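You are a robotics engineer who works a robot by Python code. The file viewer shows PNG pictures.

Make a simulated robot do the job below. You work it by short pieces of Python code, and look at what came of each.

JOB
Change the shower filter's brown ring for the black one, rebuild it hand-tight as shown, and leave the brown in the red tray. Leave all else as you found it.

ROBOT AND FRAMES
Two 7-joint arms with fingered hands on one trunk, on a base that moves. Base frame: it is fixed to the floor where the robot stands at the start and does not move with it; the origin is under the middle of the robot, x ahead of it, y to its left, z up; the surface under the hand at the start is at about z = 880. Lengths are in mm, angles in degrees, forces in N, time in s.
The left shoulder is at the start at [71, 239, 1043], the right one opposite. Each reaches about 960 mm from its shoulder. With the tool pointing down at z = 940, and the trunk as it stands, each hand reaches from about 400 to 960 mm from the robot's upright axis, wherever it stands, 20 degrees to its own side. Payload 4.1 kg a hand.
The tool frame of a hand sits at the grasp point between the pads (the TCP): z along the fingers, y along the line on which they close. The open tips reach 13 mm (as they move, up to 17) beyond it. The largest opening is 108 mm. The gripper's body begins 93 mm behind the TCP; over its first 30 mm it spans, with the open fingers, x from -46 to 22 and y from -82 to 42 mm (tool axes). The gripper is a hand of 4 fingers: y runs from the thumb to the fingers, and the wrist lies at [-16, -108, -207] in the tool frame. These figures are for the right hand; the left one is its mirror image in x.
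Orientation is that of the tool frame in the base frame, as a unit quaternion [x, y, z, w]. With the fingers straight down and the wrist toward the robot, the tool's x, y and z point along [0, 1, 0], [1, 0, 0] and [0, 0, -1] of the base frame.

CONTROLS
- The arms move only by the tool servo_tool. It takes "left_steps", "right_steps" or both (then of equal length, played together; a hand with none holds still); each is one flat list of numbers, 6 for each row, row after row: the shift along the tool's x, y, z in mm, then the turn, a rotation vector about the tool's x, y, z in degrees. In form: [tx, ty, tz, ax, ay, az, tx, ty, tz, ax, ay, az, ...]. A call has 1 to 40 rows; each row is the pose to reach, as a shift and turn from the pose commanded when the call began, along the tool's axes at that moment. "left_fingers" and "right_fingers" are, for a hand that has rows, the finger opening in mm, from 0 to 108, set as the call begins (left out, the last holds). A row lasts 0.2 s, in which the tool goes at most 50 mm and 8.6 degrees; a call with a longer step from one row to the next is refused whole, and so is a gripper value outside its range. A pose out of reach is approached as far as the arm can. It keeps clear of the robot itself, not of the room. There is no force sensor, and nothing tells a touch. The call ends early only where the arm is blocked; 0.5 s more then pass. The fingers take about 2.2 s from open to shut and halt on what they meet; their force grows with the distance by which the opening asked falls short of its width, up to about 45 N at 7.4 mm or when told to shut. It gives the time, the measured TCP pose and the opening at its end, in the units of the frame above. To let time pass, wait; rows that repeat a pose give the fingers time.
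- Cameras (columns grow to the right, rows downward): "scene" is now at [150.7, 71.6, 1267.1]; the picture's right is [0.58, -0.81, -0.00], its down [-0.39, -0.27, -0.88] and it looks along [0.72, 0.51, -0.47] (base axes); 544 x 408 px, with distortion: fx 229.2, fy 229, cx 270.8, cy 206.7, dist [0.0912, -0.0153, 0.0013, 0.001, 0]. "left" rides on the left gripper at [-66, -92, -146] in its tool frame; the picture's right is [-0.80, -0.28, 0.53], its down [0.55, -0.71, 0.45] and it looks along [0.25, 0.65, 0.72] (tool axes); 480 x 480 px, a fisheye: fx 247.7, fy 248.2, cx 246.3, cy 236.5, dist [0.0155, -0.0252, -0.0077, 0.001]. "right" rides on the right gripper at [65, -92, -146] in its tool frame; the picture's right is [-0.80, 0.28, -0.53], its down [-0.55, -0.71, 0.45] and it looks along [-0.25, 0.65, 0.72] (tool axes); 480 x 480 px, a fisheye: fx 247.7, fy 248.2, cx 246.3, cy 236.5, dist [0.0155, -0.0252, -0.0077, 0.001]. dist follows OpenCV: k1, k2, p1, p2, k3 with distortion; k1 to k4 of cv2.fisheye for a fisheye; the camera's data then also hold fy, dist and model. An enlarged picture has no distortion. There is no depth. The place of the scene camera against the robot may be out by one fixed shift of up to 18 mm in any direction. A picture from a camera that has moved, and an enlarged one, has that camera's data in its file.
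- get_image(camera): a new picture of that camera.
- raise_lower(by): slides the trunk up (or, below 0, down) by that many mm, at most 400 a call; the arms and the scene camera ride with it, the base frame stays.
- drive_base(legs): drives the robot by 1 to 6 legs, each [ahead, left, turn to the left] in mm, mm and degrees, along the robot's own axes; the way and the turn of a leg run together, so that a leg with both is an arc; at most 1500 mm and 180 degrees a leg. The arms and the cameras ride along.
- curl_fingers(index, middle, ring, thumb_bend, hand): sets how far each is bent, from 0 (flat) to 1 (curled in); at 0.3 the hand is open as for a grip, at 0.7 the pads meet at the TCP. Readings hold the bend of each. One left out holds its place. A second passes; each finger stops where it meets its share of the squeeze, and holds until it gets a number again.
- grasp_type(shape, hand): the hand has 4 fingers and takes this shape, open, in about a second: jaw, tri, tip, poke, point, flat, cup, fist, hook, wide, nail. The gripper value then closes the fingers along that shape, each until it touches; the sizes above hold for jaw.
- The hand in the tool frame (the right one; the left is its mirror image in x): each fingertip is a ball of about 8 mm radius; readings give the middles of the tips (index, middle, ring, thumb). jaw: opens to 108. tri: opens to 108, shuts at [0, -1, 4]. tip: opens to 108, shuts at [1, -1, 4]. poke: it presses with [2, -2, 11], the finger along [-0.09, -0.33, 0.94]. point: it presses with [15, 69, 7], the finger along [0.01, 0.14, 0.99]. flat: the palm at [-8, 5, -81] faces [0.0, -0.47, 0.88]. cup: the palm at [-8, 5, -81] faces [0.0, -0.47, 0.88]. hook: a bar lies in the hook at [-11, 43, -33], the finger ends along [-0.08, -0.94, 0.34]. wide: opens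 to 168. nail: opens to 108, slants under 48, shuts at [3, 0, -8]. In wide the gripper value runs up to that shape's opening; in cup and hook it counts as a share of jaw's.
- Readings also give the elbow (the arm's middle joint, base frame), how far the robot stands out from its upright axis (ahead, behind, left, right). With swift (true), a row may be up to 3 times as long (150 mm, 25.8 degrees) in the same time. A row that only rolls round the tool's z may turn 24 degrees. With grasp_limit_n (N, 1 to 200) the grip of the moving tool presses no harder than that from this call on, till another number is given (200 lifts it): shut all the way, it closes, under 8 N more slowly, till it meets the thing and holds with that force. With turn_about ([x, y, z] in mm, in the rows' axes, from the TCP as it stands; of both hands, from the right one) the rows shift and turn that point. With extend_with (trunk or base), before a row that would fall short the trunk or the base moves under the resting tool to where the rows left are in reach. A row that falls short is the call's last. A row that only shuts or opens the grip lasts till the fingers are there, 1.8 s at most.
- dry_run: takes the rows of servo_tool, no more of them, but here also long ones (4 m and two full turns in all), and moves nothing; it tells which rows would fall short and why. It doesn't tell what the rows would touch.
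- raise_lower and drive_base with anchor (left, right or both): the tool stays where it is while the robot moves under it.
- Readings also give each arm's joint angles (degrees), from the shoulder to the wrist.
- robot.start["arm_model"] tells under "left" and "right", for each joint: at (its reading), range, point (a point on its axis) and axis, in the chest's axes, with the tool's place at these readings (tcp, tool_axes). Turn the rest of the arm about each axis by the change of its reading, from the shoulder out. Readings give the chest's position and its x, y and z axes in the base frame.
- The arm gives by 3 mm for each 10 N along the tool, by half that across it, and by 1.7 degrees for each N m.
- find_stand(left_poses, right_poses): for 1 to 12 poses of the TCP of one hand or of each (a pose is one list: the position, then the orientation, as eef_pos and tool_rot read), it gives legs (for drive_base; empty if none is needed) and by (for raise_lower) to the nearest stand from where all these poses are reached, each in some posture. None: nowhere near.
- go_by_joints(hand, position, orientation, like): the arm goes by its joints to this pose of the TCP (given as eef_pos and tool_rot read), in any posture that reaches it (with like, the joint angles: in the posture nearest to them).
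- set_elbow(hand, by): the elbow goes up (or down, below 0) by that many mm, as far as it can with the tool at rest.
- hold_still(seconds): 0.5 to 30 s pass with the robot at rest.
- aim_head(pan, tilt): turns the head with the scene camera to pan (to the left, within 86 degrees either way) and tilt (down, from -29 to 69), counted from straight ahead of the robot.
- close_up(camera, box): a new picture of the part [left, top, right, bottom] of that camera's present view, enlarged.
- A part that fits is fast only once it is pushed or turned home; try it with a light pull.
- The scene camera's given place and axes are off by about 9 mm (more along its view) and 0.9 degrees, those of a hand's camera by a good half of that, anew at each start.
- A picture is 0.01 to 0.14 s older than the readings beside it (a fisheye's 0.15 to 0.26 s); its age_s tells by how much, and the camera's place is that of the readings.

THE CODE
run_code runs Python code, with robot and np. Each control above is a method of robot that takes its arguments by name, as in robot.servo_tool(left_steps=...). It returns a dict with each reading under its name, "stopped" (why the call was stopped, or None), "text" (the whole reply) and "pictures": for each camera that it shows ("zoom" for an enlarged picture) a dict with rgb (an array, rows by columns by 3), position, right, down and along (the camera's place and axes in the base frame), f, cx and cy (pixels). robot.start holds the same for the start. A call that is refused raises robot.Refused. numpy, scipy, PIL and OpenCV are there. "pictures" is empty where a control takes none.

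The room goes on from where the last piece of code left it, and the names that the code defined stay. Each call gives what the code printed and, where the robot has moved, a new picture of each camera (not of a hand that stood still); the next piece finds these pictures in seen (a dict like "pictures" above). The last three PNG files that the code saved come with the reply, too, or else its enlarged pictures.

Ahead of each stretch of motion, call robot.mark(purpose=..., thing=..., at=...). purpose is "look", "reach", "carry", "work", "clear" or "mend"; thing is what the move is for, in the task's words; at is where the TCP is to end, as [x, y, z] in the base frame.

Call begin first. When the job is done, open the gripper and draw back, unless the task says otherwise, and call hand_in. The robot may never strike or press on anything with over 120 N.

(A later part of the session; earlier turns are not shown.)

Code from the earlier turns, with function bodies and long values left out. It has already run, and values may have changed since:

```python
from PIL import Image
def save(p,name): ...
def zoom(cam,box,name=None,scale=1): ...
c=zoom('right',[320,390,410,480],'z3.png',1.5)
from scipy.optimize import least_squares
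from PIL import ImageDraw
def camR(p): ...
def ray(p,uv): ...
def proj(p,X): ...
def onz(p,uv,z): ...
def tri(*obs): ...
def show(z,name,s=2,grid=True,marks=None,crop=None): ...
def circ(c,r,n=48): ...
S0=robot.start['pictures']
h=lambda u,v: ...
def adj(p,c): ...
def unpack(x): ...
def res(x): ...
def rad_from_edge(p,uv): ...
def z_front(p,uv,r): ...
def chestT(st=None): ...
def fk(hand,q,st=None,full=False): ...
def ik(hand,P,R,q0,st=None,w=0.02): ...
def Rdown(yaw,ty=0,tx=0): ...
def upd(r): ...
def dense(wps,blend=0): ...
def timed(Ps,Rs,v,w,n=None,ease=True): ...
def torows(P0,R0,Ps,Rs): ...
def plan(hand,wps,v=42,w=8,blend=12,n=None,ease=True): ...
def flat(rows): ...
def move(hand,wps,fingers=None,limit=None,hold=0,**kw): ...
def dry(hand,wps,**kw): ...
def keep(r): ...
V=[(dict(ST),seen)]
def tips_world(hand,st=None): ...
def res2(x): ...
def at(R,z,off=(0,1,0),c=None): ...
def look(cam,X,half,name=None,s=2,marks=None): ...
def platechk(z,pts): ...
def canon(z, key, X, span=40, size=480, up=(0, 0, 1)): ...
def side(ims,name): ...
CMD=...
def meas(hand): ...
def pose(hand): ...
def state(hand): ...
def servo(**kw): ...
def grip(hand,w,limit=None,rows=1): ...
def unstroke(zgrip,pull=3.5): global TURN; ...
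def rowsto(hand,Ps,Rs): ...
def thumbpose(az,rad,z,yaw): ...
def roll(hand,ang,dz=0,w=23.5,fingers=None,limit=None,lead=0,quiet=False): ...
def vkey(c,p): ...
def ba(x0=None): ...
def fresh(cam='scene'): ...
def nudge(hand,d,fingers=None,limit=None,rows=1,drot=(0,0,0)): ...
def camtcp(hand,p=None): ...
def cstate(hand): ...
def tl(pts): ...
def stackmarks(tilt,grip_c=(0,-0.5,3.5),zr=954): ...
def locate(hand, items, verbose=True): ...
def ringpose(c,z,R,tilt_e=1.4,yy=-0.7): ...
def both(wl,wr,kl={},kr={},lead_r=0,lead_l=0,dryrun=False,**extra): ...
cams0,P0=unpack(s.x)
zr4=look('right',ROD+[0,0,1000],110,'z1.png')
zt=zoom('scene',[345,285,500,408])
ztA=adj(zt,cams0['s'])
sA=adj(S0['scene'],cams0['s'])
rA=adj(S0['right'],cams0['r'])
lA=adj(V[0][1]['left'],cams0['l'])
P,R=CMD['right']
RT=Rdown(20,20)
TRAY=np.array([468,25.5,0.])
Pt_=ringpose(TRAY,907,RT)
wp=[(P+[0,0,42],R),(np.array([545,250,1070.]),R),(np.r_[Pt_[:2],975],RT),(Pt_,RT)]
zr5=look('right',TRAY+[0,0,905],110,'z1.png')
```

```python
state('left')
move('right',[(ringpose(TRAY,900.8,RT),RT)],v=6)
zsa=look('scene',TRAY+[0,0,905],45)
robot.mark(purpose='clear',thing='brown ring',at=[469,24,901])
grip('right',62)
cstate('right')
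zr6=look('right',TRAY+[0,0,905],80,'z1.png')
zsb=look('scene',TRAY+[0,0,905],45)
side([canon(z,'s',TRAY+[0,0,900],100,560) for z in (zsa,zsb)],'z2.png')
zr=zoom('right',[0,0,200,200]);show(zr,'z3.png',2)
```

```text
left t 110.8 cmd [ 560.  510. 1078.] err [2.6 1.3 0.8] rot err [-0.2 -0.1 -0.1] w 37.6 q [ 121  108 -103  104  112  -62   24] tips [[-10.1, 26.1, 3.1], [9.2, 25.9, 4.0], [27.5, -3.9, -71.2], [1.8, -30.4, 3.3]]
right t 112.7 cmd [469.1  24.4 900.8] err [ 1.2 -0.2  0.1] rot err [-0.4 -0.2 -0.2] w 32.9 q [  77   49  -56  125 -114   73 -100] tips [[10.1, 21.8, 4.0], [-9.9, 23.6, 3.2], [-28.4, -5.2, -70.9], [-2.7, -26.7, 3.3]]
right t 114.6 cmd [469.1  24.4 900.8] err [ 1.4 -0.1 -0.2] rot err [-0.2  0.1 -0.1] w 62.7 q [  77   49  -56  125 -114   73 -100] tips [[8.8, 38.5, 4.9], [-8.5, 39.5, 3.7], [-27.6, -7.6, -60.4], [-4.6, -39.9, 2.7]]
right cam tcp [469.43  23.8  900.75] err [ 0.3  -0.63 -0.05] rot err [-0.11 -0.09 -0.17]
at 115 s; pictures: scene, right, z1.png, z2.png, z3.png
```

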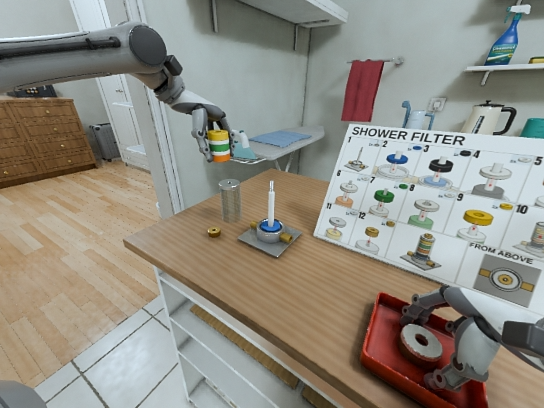

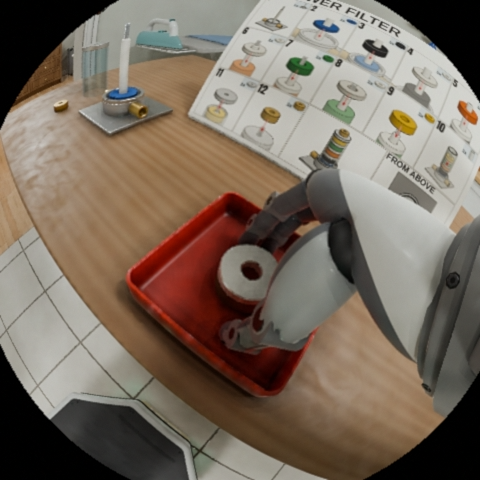

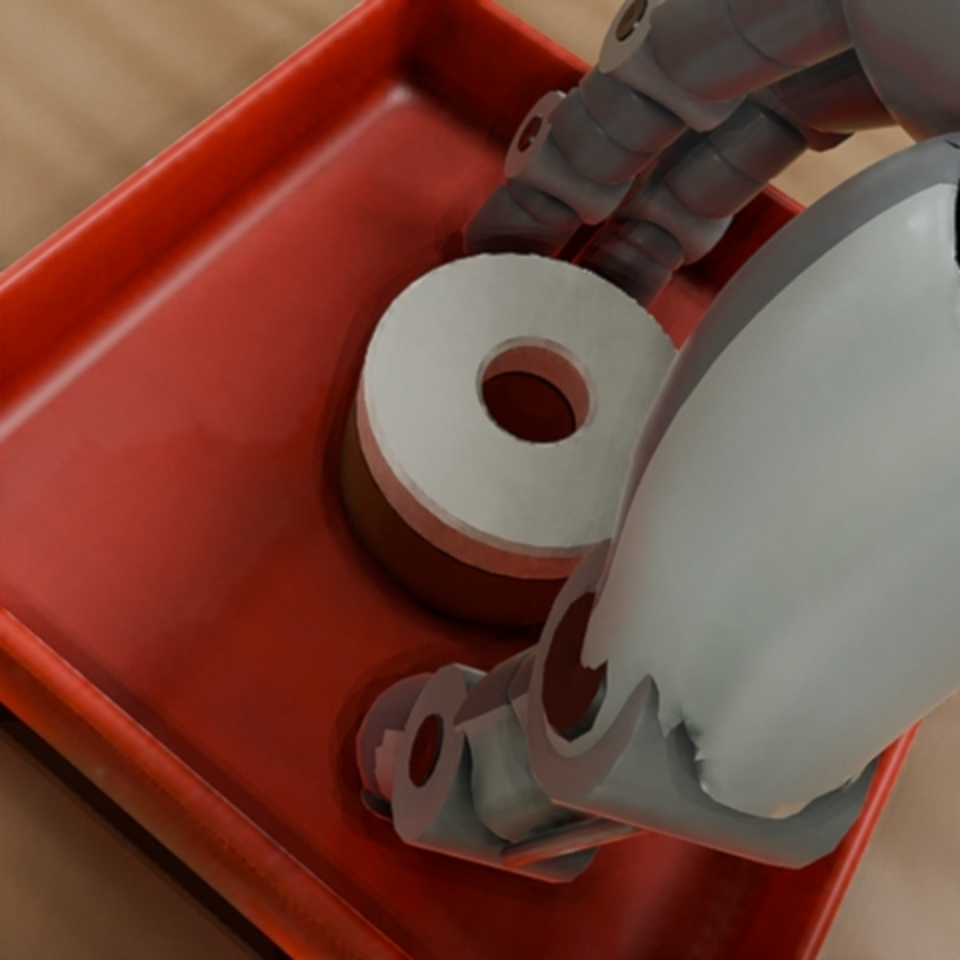

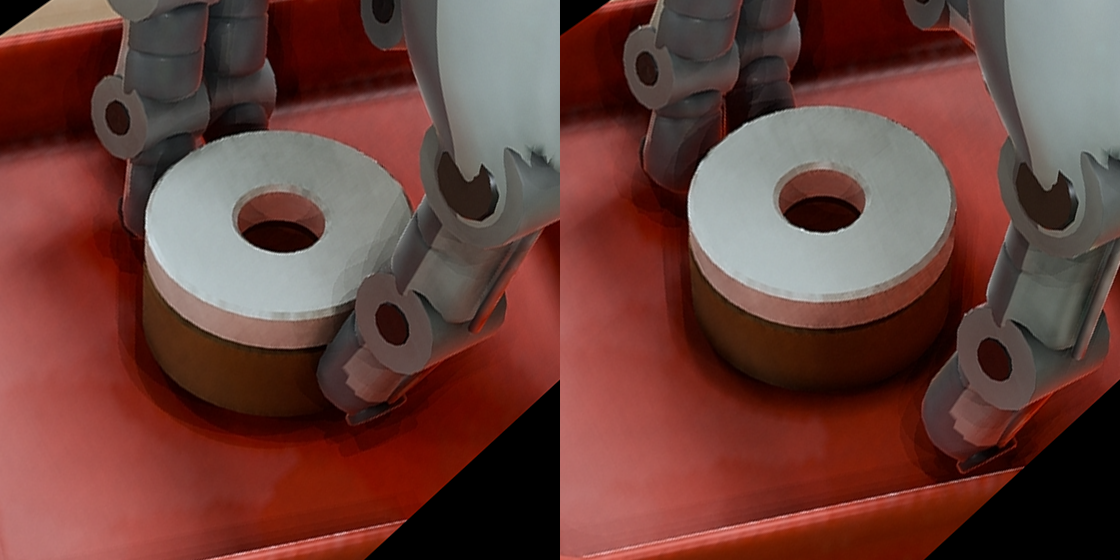

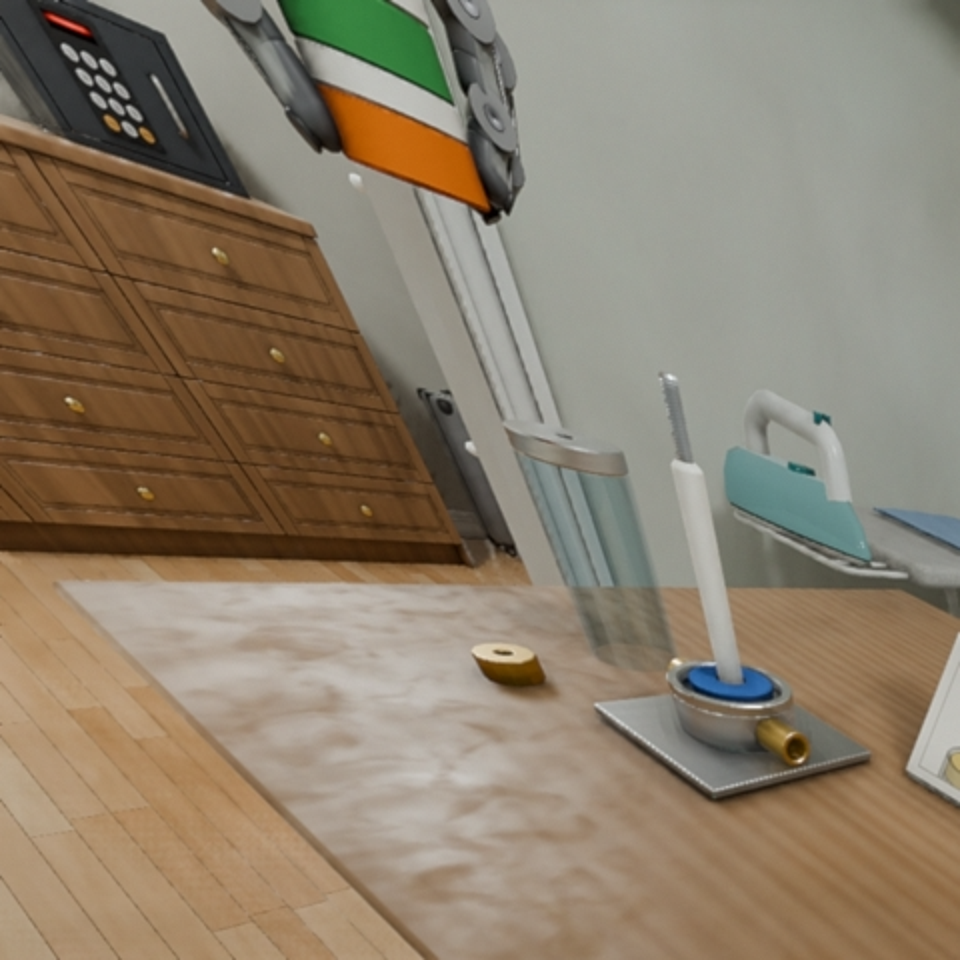

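```python
cb=canon(zsb,'s',TRAY+[0,0,900],100,560)
Xw,e=tri((adj(zr6,cams0['r']),h(537,390)),(cb,(260,197)));print(Xw,e)
ca=canon(zsa,'s',TRAY+[0,0,900],100,560)
for z_ in (911,912,913,914): print(z_,onz(adj(zr6,cams0['r']),h(537,390),z_),onz(cb,(260,197),z_),onz(ca,(279,219),z_))
print('at the filter, white top',locate('right',[(zr4,'A',(199,541)),(zr4,'B',(471,808)),(zr4,'T',(545,320))])[0])
show(adj(zr6,cams0['r']),'z1.png',marks=[(circ(Xw,23),'lime'),(circ(Xw-[0,0,9],24),'blue'),(circ(Xw-[0,0,26],24),'yellow')])
show(adj(zsb,cams0['s']),'z2.png',marks=[(circ(Xw,23),'lime'),(circ(Xw-[0,0,9],24),'blue'),(circ(Xw-[0,0,26],24),'yellow'),(tips_world('right'),'white')])
```

```text
[478.9  25.9 908.5] [1.5 1.5]
911 [475.9  24.6 911. ] [478.4  26.9 911. ] [472.5  24.7 911. ]
912 [475.2  24.4 912. ] [477.5  27.1 912. ] [471.6  24.9 912. ]
913 [474.6  24.3 913. ] [476.5  27.3 913. ] [470.7  25.  913. ]
914 [473.9  24.1 914. ] [475.6  27.5 914. ] [469.8  25.2 914. ]
true tcp [ 578.03  362.39 1035.62] vs cmd [108.89 337.97 134.82] e [-0.71  0.3  -0.55  0.04 -0.05 -0.04] res [-0.15 -0.7   0.38  0.21 -0.27  0.37]
at the filter, white top [ 578.   362.4 1035.6]
at 115 s; pictures: z1.png, z2.png
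```

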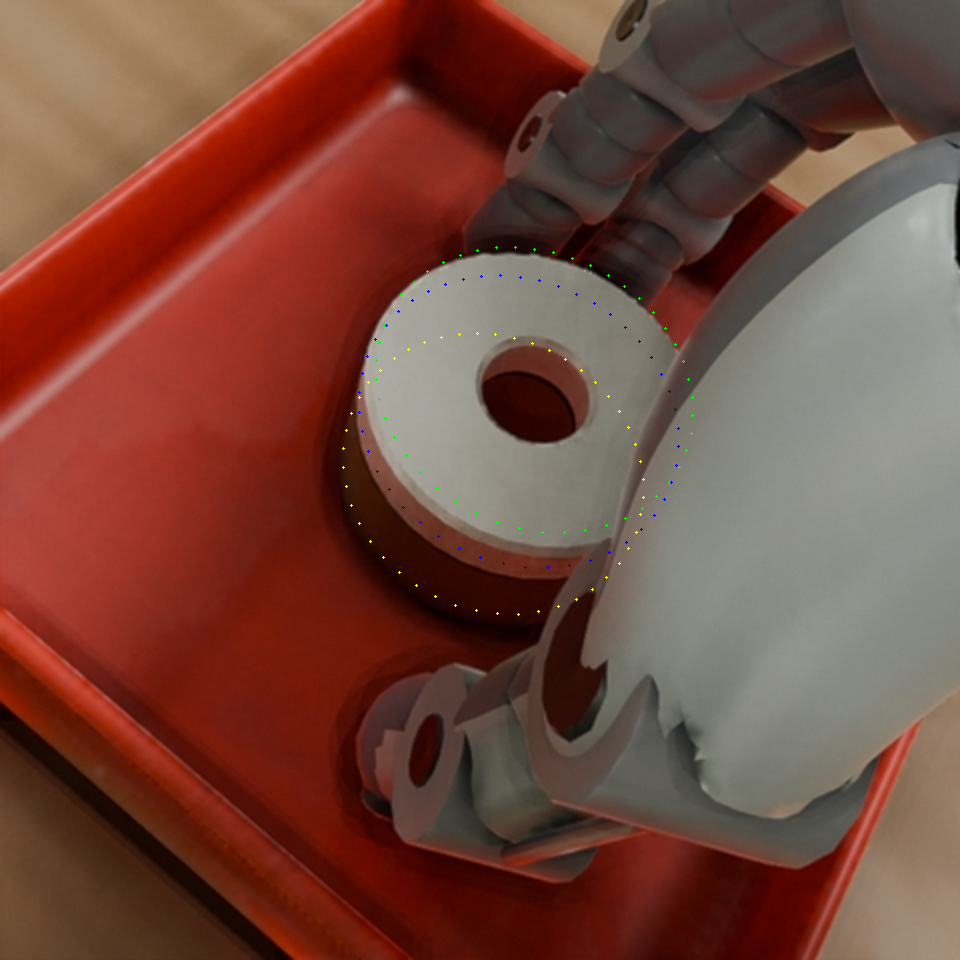

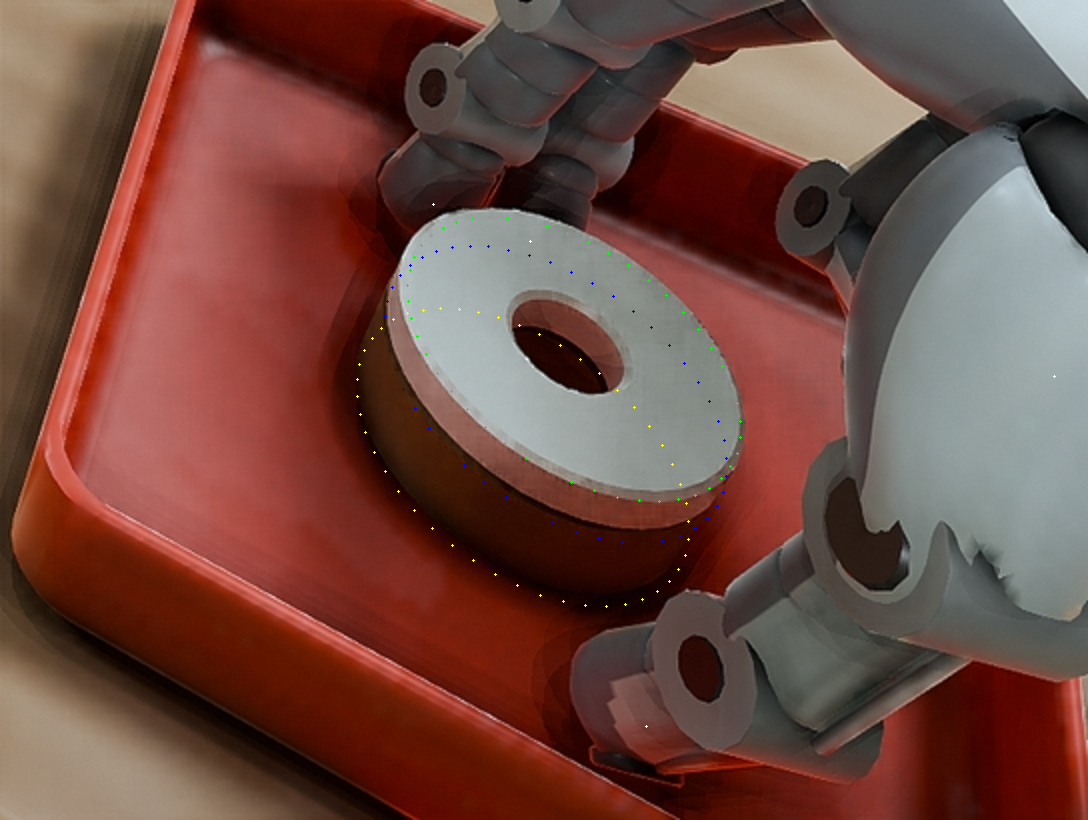

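```python
RW=Rdown(20,0,-1.4)
W0=np.array([475.3,24.6,0.])
Pw=W0+[0,0,912.5]+0.7*RW[:,1]*[1,1,0]
robot.mark(purpose='reach',thing='white ring',at=list(Pw))
P,R=CMD['right']
move('right',[(P+[1,0,6],Rdown(20,16)),(Pw,RW)],v=12,w=7,blend=4)
cstate('right')
zr7=look('right',W0+[0,0,908],70,'z1.png',marks=[(circ(W0+[0,0,912],23),'lime')])
zs7_=look('scene',W0+[0,0,908],42,'z2.png',marks=[(tips_world('right'),'lime')])
```

```text
right t 116.1 cmd [476.   24.8 912.5] err [ 0.5 -2.4 -0.3] rot err [-0.1 -0.1 -0.4] w 62.4 q [  90   42  -62  122 -115   89 -102] tips [[8.8, 38.5, 4.9], [-8.5, 39.5, 3.7], [-27.6, -7.6, -60.4], [-4.6, -39.9, 2.7]]
right cam tcp [475.5   23.66 912.4 ] err [-0.45 -1.18 -0.1 ] rot err [ 0.27 -0.14 -0.23]
at 116 s; pictures: scene, right, z1.png, z2.png
```

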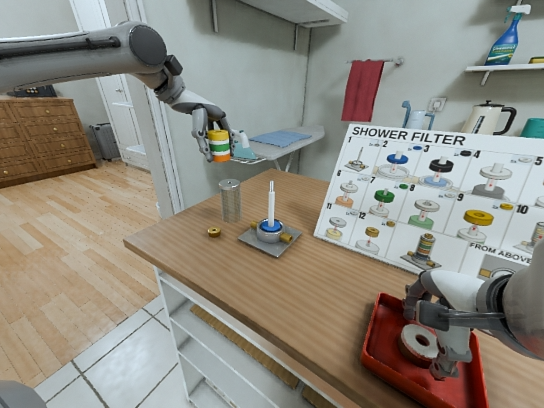

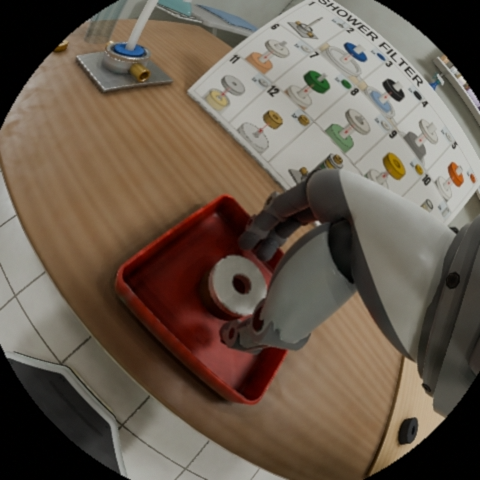

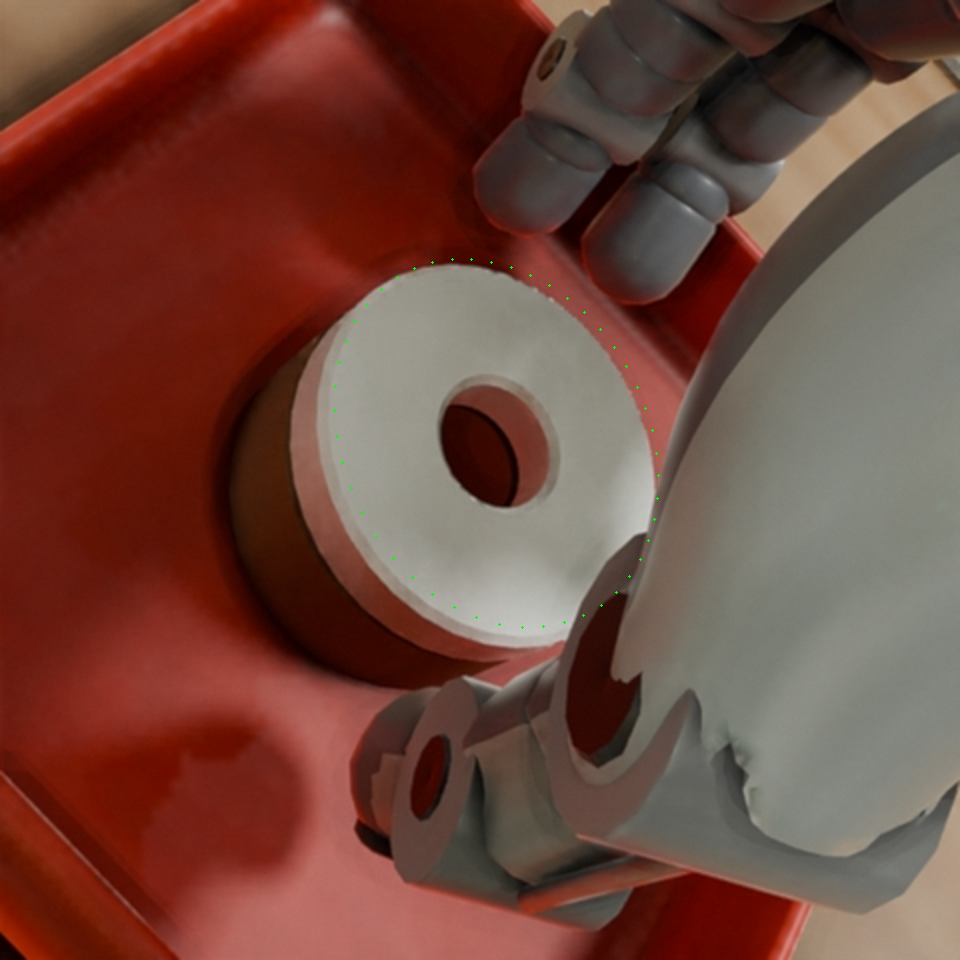

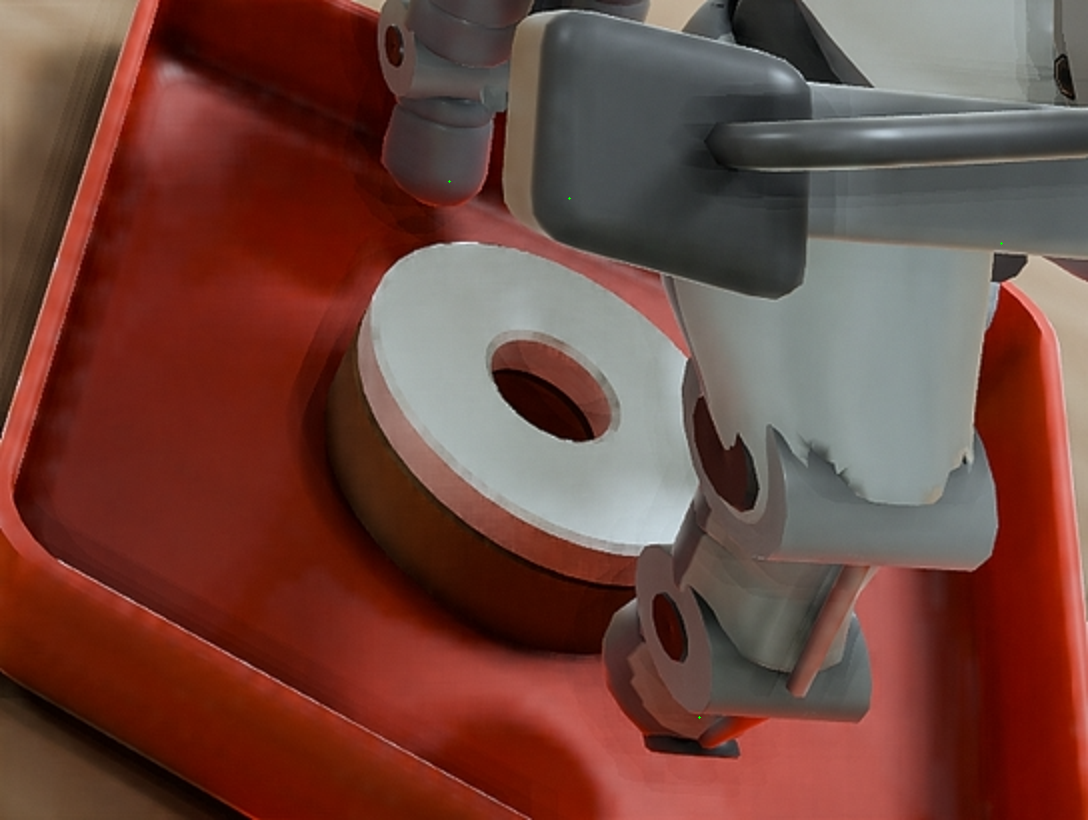

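```python
from scipy.ndimage import map_coordinates,gaussian_filter
def edgepts(p,c,r,chan,win=8,n=90,sign=-1,arcs=None,minmag=3):
    img=gaussian_filter(chan(p['rgb'].astype(float)),0.7)
    t=np.linspace(0,2*np.pi,n,endpoint=False)
    if arcs is not None: t=np.concatenate([np.radians(np.arange(a,b,360/n)) for a,b in arcs])
    f=lambda rr:proj(p,np.c_[c[0]+rr*np.cos(t),c[1]+rr*np.sin(t),np.full(len(t),c[2])])
    u=f(r);t0=t.copy();t=t0+1e-3;tg=f(r)-u;t=t0;nr=np.c_[tg[:,1],-tg[:,0]];nr/=np.linalg.norm(nr,axis=1)[:,None]
    nr*=np.sign(((f(r+.5)-u)*nr).sum(1))[:,None]
    k=np.arange(-win,win+.01,.25);out=[]
    for ui,ni in zip(u,nr):
        q=ui+k[:,None]*ni;v=map_coordinates(img,[q[:,1],q[:,0]],order=1);g=sign*np.gradient(v)*4
        j=np.argmax(g)
        if 1<j<len(k)-2 and g[j]>minmag: out.append(q[j])
    return np.array(out)
def fitcirc(p,pts,c,r,free='xyz',nrm=None):
    D=np.array([ray(p,uv) for uv in pts]);o=p['position']
    def f(x):
        cc=np.array(c,float);rr=r;i=0
        for ch in free:
            if ch=='r': rr=x[i]
            else: cc['xyz'.index(ch)]=x[i]
            i+=1
        Q=o+D*((cc[2]-o[2])/D[:,2])[:,None]
        return np.linalg.norm(Q[:,:2]-cc[:2],axis=1)-rr
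    x0=[r if ch=='r' else c['xyz'.index(ch)] for ch in free]
    s_=least_squares(f,x0,loss='cauchy',f_scale=0.15)
    return s_.x,np.mean(abs(s_.fun)<0.3),len(pts)
Gc=lambda a:a[...,1]
def drawpts(p,pts,name,s=2):
    im=Image.fromarray(p['rgb']).resize((p['rgb'].shape[1]*s,p['rgb'].shape[0]*s),Image.BICUBIC);d=ImageDraw.Draw(im)
    for u,v in pts: a,b=(u+.5)*s-.5,(v+.5)*s-.5;d.ellipse([a-1.5,b-1.5,a+1.5,b+1.5],fill='lime')
    im.save(name)
np.set_printoptions(precision=2)
for z_,c0 in ((zr5,None),(zr6,W0+[0,0,911.2]),(zr7,W0+[-0.7,0,911.2])):
    p=adj(z_,cams0['r']);Pc,Rc=camtcp('right',z_)
    if c0 is None: c0=onz(p,h(512,400),Pc[2]+12.4)-[0,0,.8]
    pts=edgepts(p,c0,24,Gc,win=7)
    print('tcp',Pc)
    for R_ in (23.5,24):
        x,q,n=fitcirc(p,pts,c0,R_);print(R_,x,q,n,'above tcp',x[2]+.8-Pc[2],'tool',(x+[0,0,.8]-Pc)@Rc)
drawpts(p,pts,'z1.png')
```

```text
tcp [468.81  24.64 906.22]
23.5 [469.14  24.97 914.97] 0.5 62 above tcp 9.54992051322381 tool [ 3.44  0.44 -8.91]
24 [471.11  25.47 911.72] 0.5 62 above tcp 6.2934467566228705 tool [ 2.13  2.46 -5.91]
tcp [469.43  23.8  900.75]
23.5 [474.27  24.32 912.58] 0.7571428571428571 70 above tcp 12.629566330830812 tool [  3.2    4.76 -12.26]
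24 [476.33  24.83 909.4 ] 0.7571428571428571 70 above tcp 9.44154803998424 tool [ 1.89  6.86 -9.34]
tcp [475.5   23.66 912.4 ]
23.5 [472.34  24.8  912.79] 0.8045977011494253 87 above tcp 1.1887526167093938 tool [ 2.16 -2.55 -1.24]
24 [474.7   24.24 909.67] 0.8045977011494253 87 above tcp -1.9327735269747564 tool [ 0.83 -0.59  1.92]
at 116 s; pictures: z1.png
```

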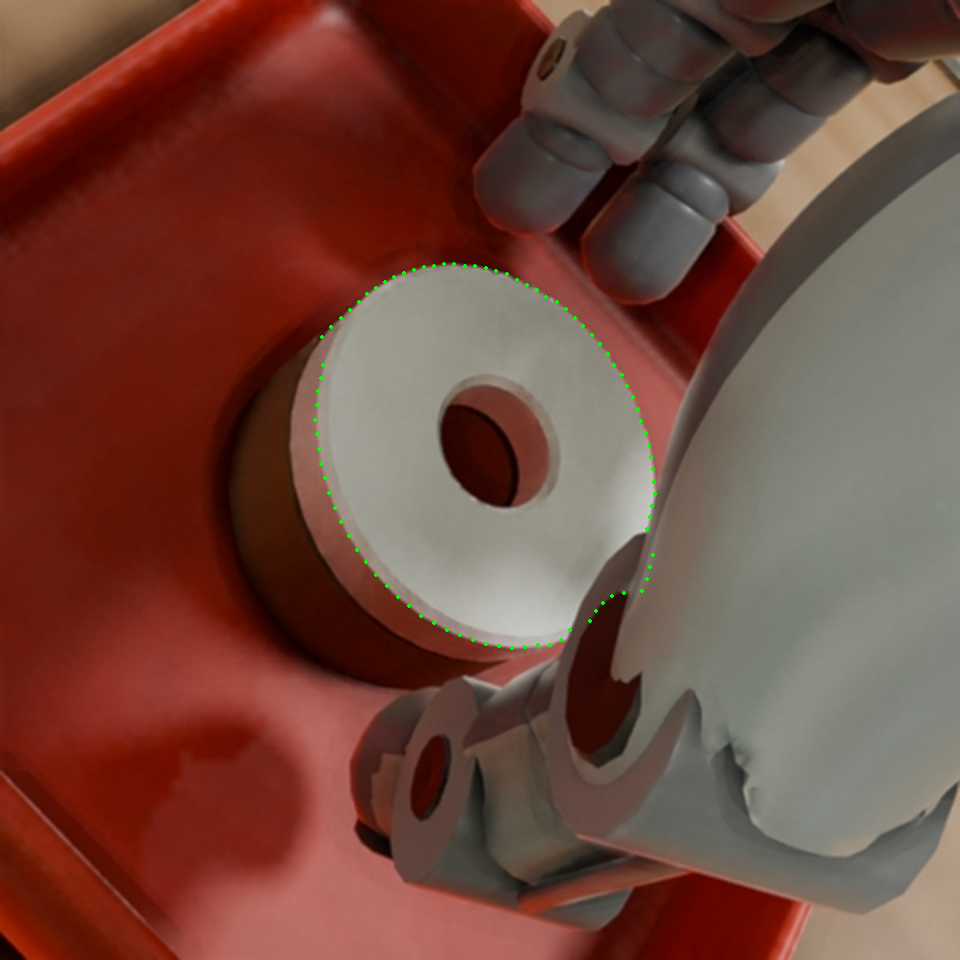

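```python
nudge('right',[-1.5,1.2,0.2],fingers=0,limit=8,rows=7)
zr8=look('right',W0+[0,0,908],70,'z1.png')
robot.mark(purpose='carry',thing='white ring',at=[515,-322,915])
P,R=CMD['right']
move('right',[(P+[0,0,35],R)],v=12)
cstate('right')
zr9=look('right',W0+[0,0,935],80,'z2.png')
zs9b=look('scene',W0+[0,0,920],48,'z3.png')
```

```text
right t 118.0 cmd [474.46  26.04 912.7 ] err [ 0.44 -0.94  0.1 ] rot err [ 0.    0.   -0.36] w 39.6 q [  90   41  -62  122 -115   89 -101] tips [[9.2, 26.2, 5.1], [-9.9, 26.6, 3.6], [-27.4, -7.9, -66.0], [-3.1, -30.1, 3.2]]
right t 119.5 cmd [474.46  26.04 947.7 ] err [ 0.14 -1.64  0.5 ] rot err [ 0.    0.   -0.36] w 39.8 q [  93   42  -60  121 -111   90 -103] tips [[9.2, 26.2, 5.1], [-9.9, 26.6, 3.6], [-27.2, -3.8, -71.0], [-3.1, -30.1, 3.2]]
right cam tcp [473.68  24.78 947.84] err [-0.77 -1.26  0.14] rot err [ 0.23 -0.11 -0.24]
at 119 s; pictures: scene, right, z1.png, z2.png, z3.png
```

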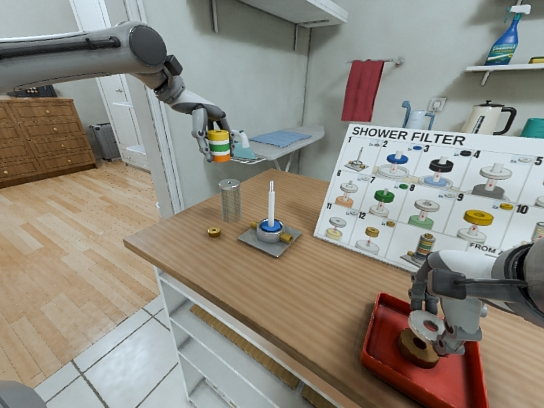

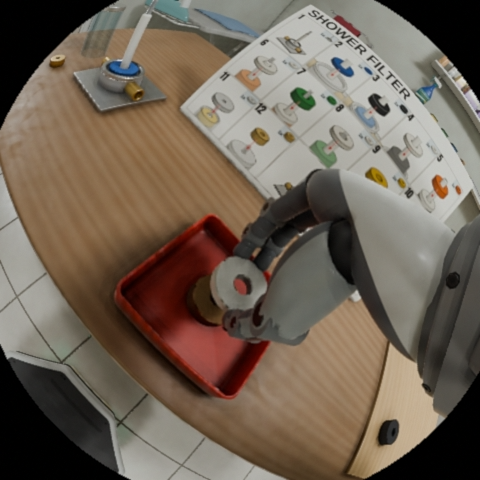

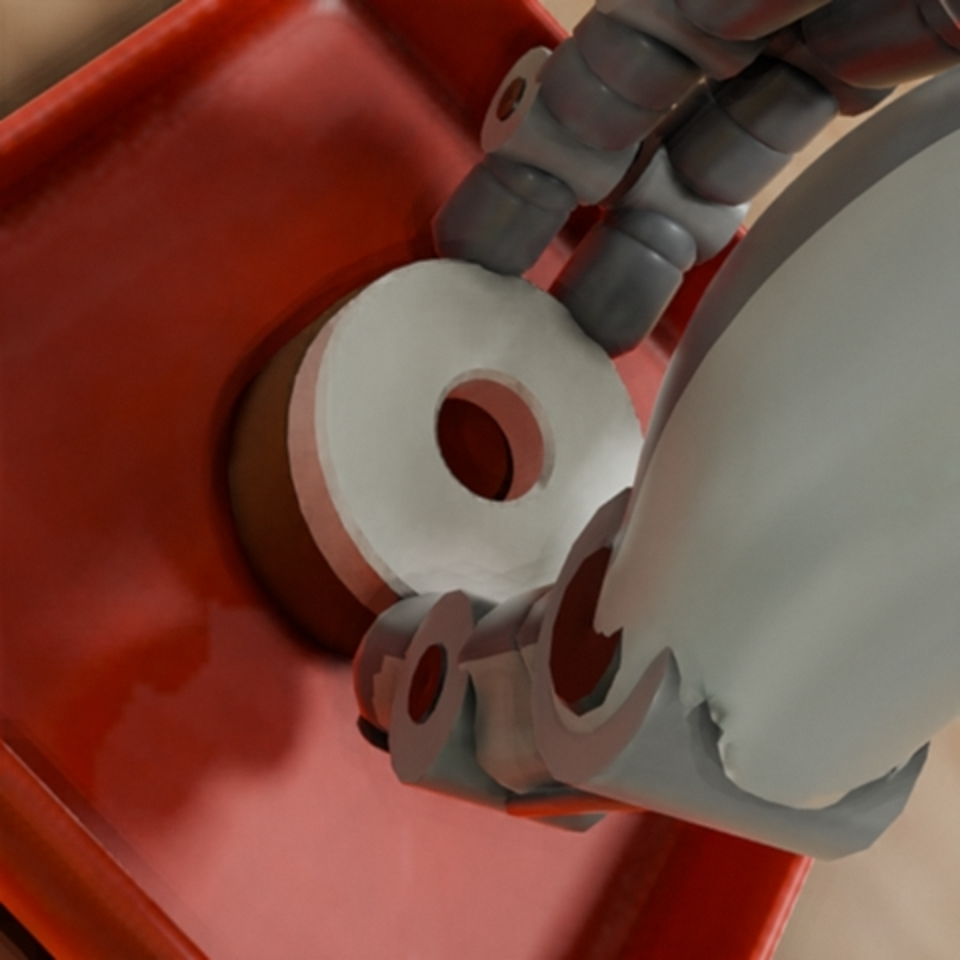

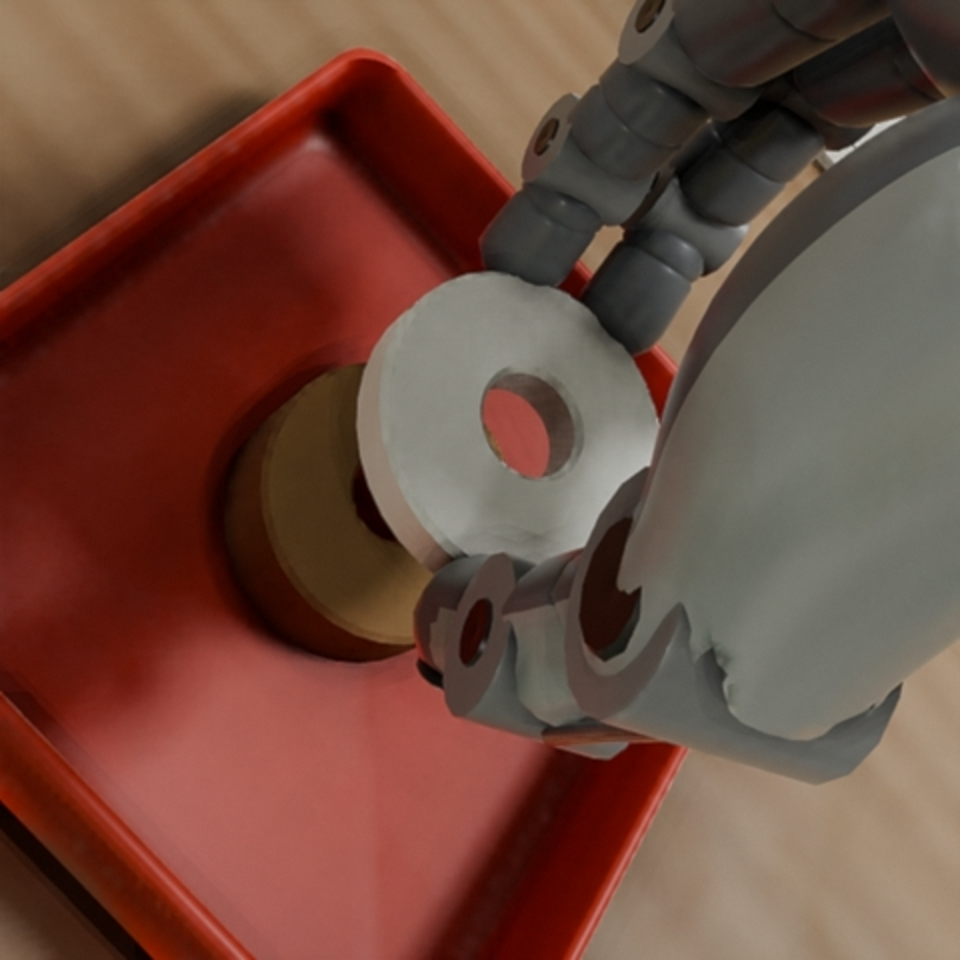

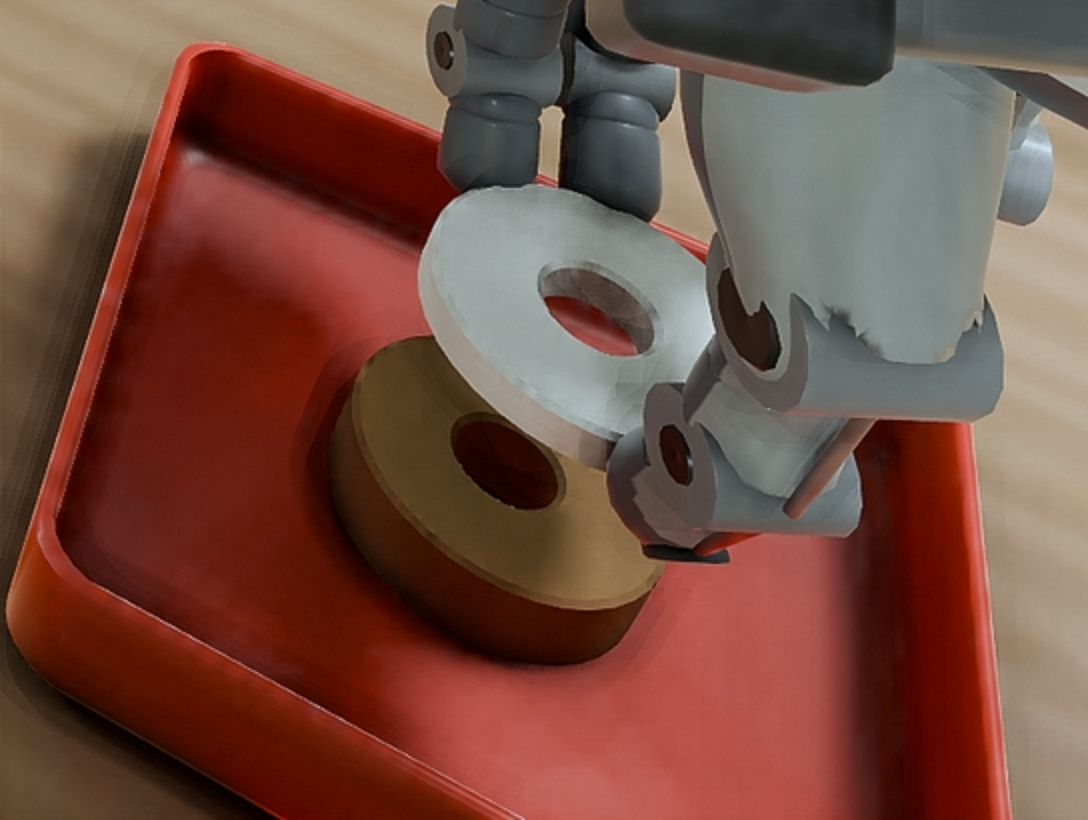

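```python
robot.mark(purpose='look',thing='black ring',at=list(CMD['right'][0]))
r=upd(robot.aim_head(pan=-35,tilt=38))
B0=np.array([514,-322,905.])
zrb=look('right',B0,22,'z1.png')
zsb1=look('scene',B0,30,'z2.png')
print(zsb1['position'])
```

```text
[ 144.9  -60.9 1245.2]
at 121 s; pictures: scene, z1.png, z2.png
```

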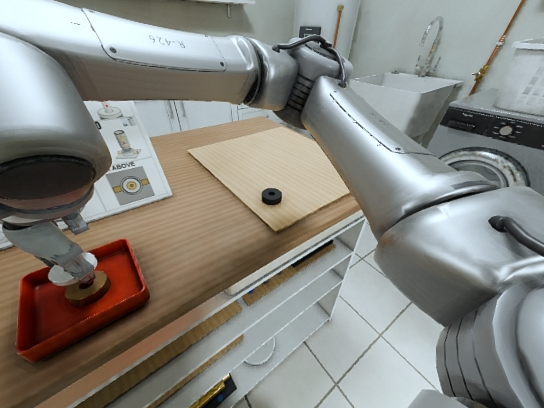

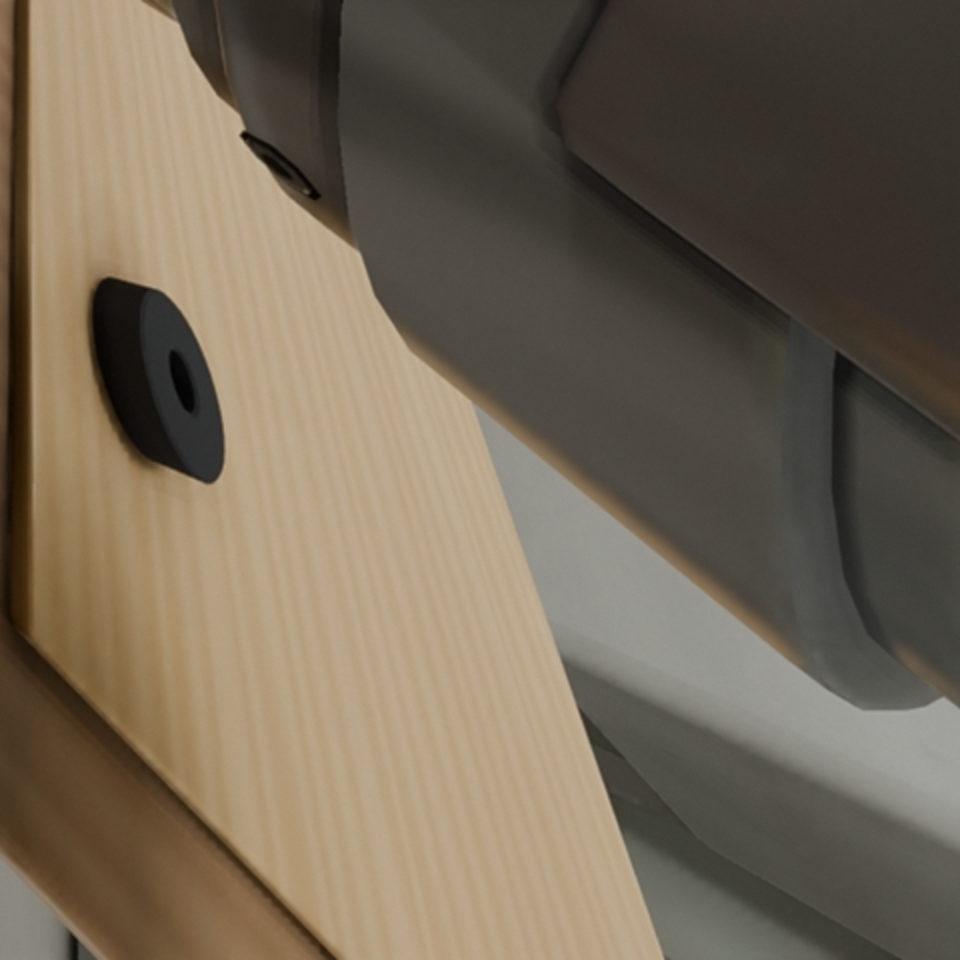

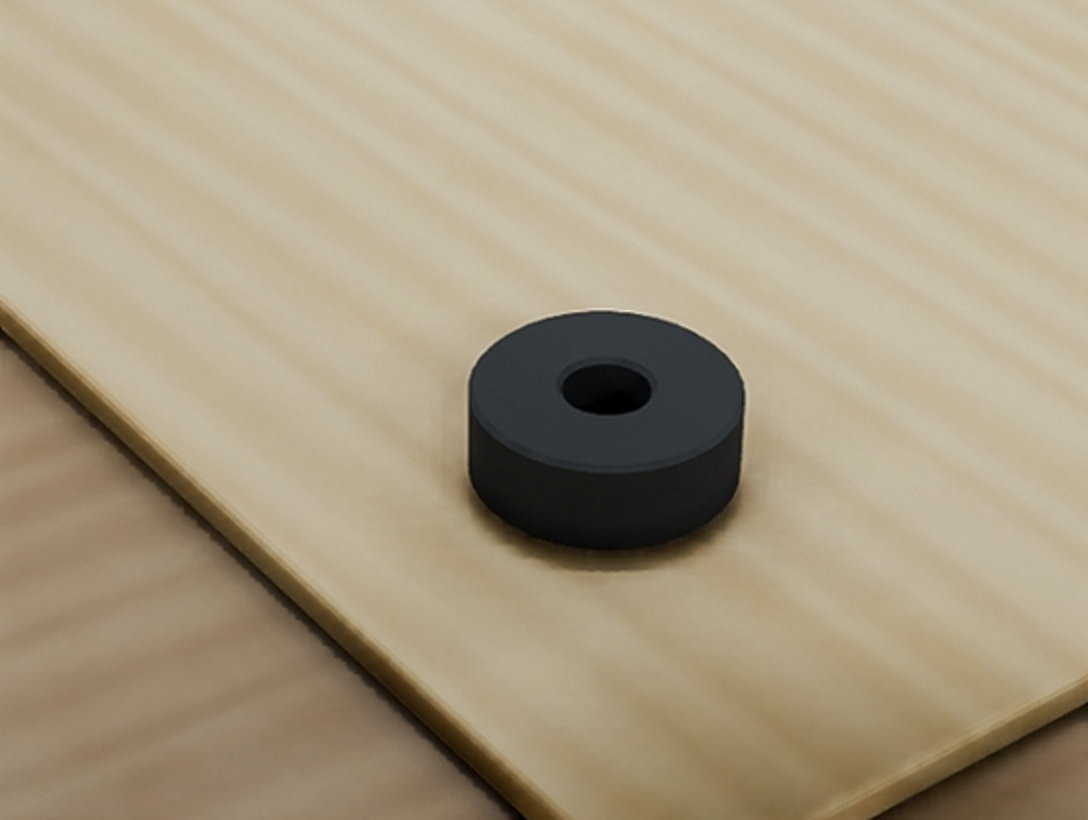

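```python
c3=adj(c,cams0['r']) if isinstance(c,dict) else None
print(tri((adj(zrb,cams0['r']),h(184,381)),(adj(zsb1,cams0['s']),h(607,386))))
for z_ in (902,904,906): print(z_,onz(adj(zrb,cams0['r']),h(184,381),z_),onz(adj(zsb1,cams0['s']),h(607,386),z_),onz(c3,(145/1.5,335/1.5),z_) if c3 else '')
```

```text
(array([ 513.66, -332.58,  907.37]), array([0.16, 0.16]))
902 [ 517.88 -343.32  902.  ] [ 520.02 -337.13  902.  ] [ 514.74 -339.84  902.  ]
904 [ 516.23 -339.22  904.  ] [ 517.74 -335.48  904.  ] [ 514.74 -336.42  904.  ]
906 [ 514.59 -335.12  906.  ] [ 515.46 -333.84  906.  ] [ 514.74 -333.    906.  ]
at 121 s; pictures: none, as the robot has not moved
```

```python
BK=np.array([514.5,-333,0.])
RW2=Rdown(20,0,-1.4)
Pw2=BK+[0,0,936]+0.7*RW2[:,1]*[1,1,0]
robot.mark(purpose='carry',thing='white ring',at=list(Pw2-[0,0,20]))
wp=[(np.array([490,-120,965.]),RW2),(np.r_[Pw2[:2],960],RW2),(Pw2,RW2)]
dry('right',wp+[(Pw2-[0,0,35],Rdown(20,20))])
move('right',wp,v=42,blend=10)
cstate('right')
zr10=look('right',BK+[0,0,915],70,'z1.png',marks=[(circ(BK+[0,0,906],23.7),'lime')])
zs10b=look('scene',BK+[0,0,915],26,'z2.png',marks=[(circ(BK+[0,0,906],23.7),'lime')])
```

```text
13 every row is in reach
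right fingertips at the last pose, as now bent (base frame): [[538.0, -315.0, 900.0], [544.0, -332.0, 894.0], [530.0, -383.0, 958.0], [489.0, -346.0, 897.0]]
right t 124.0 cmd [ 515.16 -332.76  936.  ] err [ 3.54 -0.34  0.6 ] rot err [0.07 0.09 0.05] w 39.6 q [  58  100  -49  117  -86   53 -162] tips [[9.4, 25.6, 4.9], [-9.9, 26.6, 3.6], [-27.2, -3.8, -71.0], [-3.1, -30.1, 3.2]]
right cam tcp [ 516.74 -331.83  933.87] err [ 1.58  0.93 -2.13] rot err [0.18 0.01 0.05]
at 124 s; pictures: scene, right, z1.png, z2.png
```

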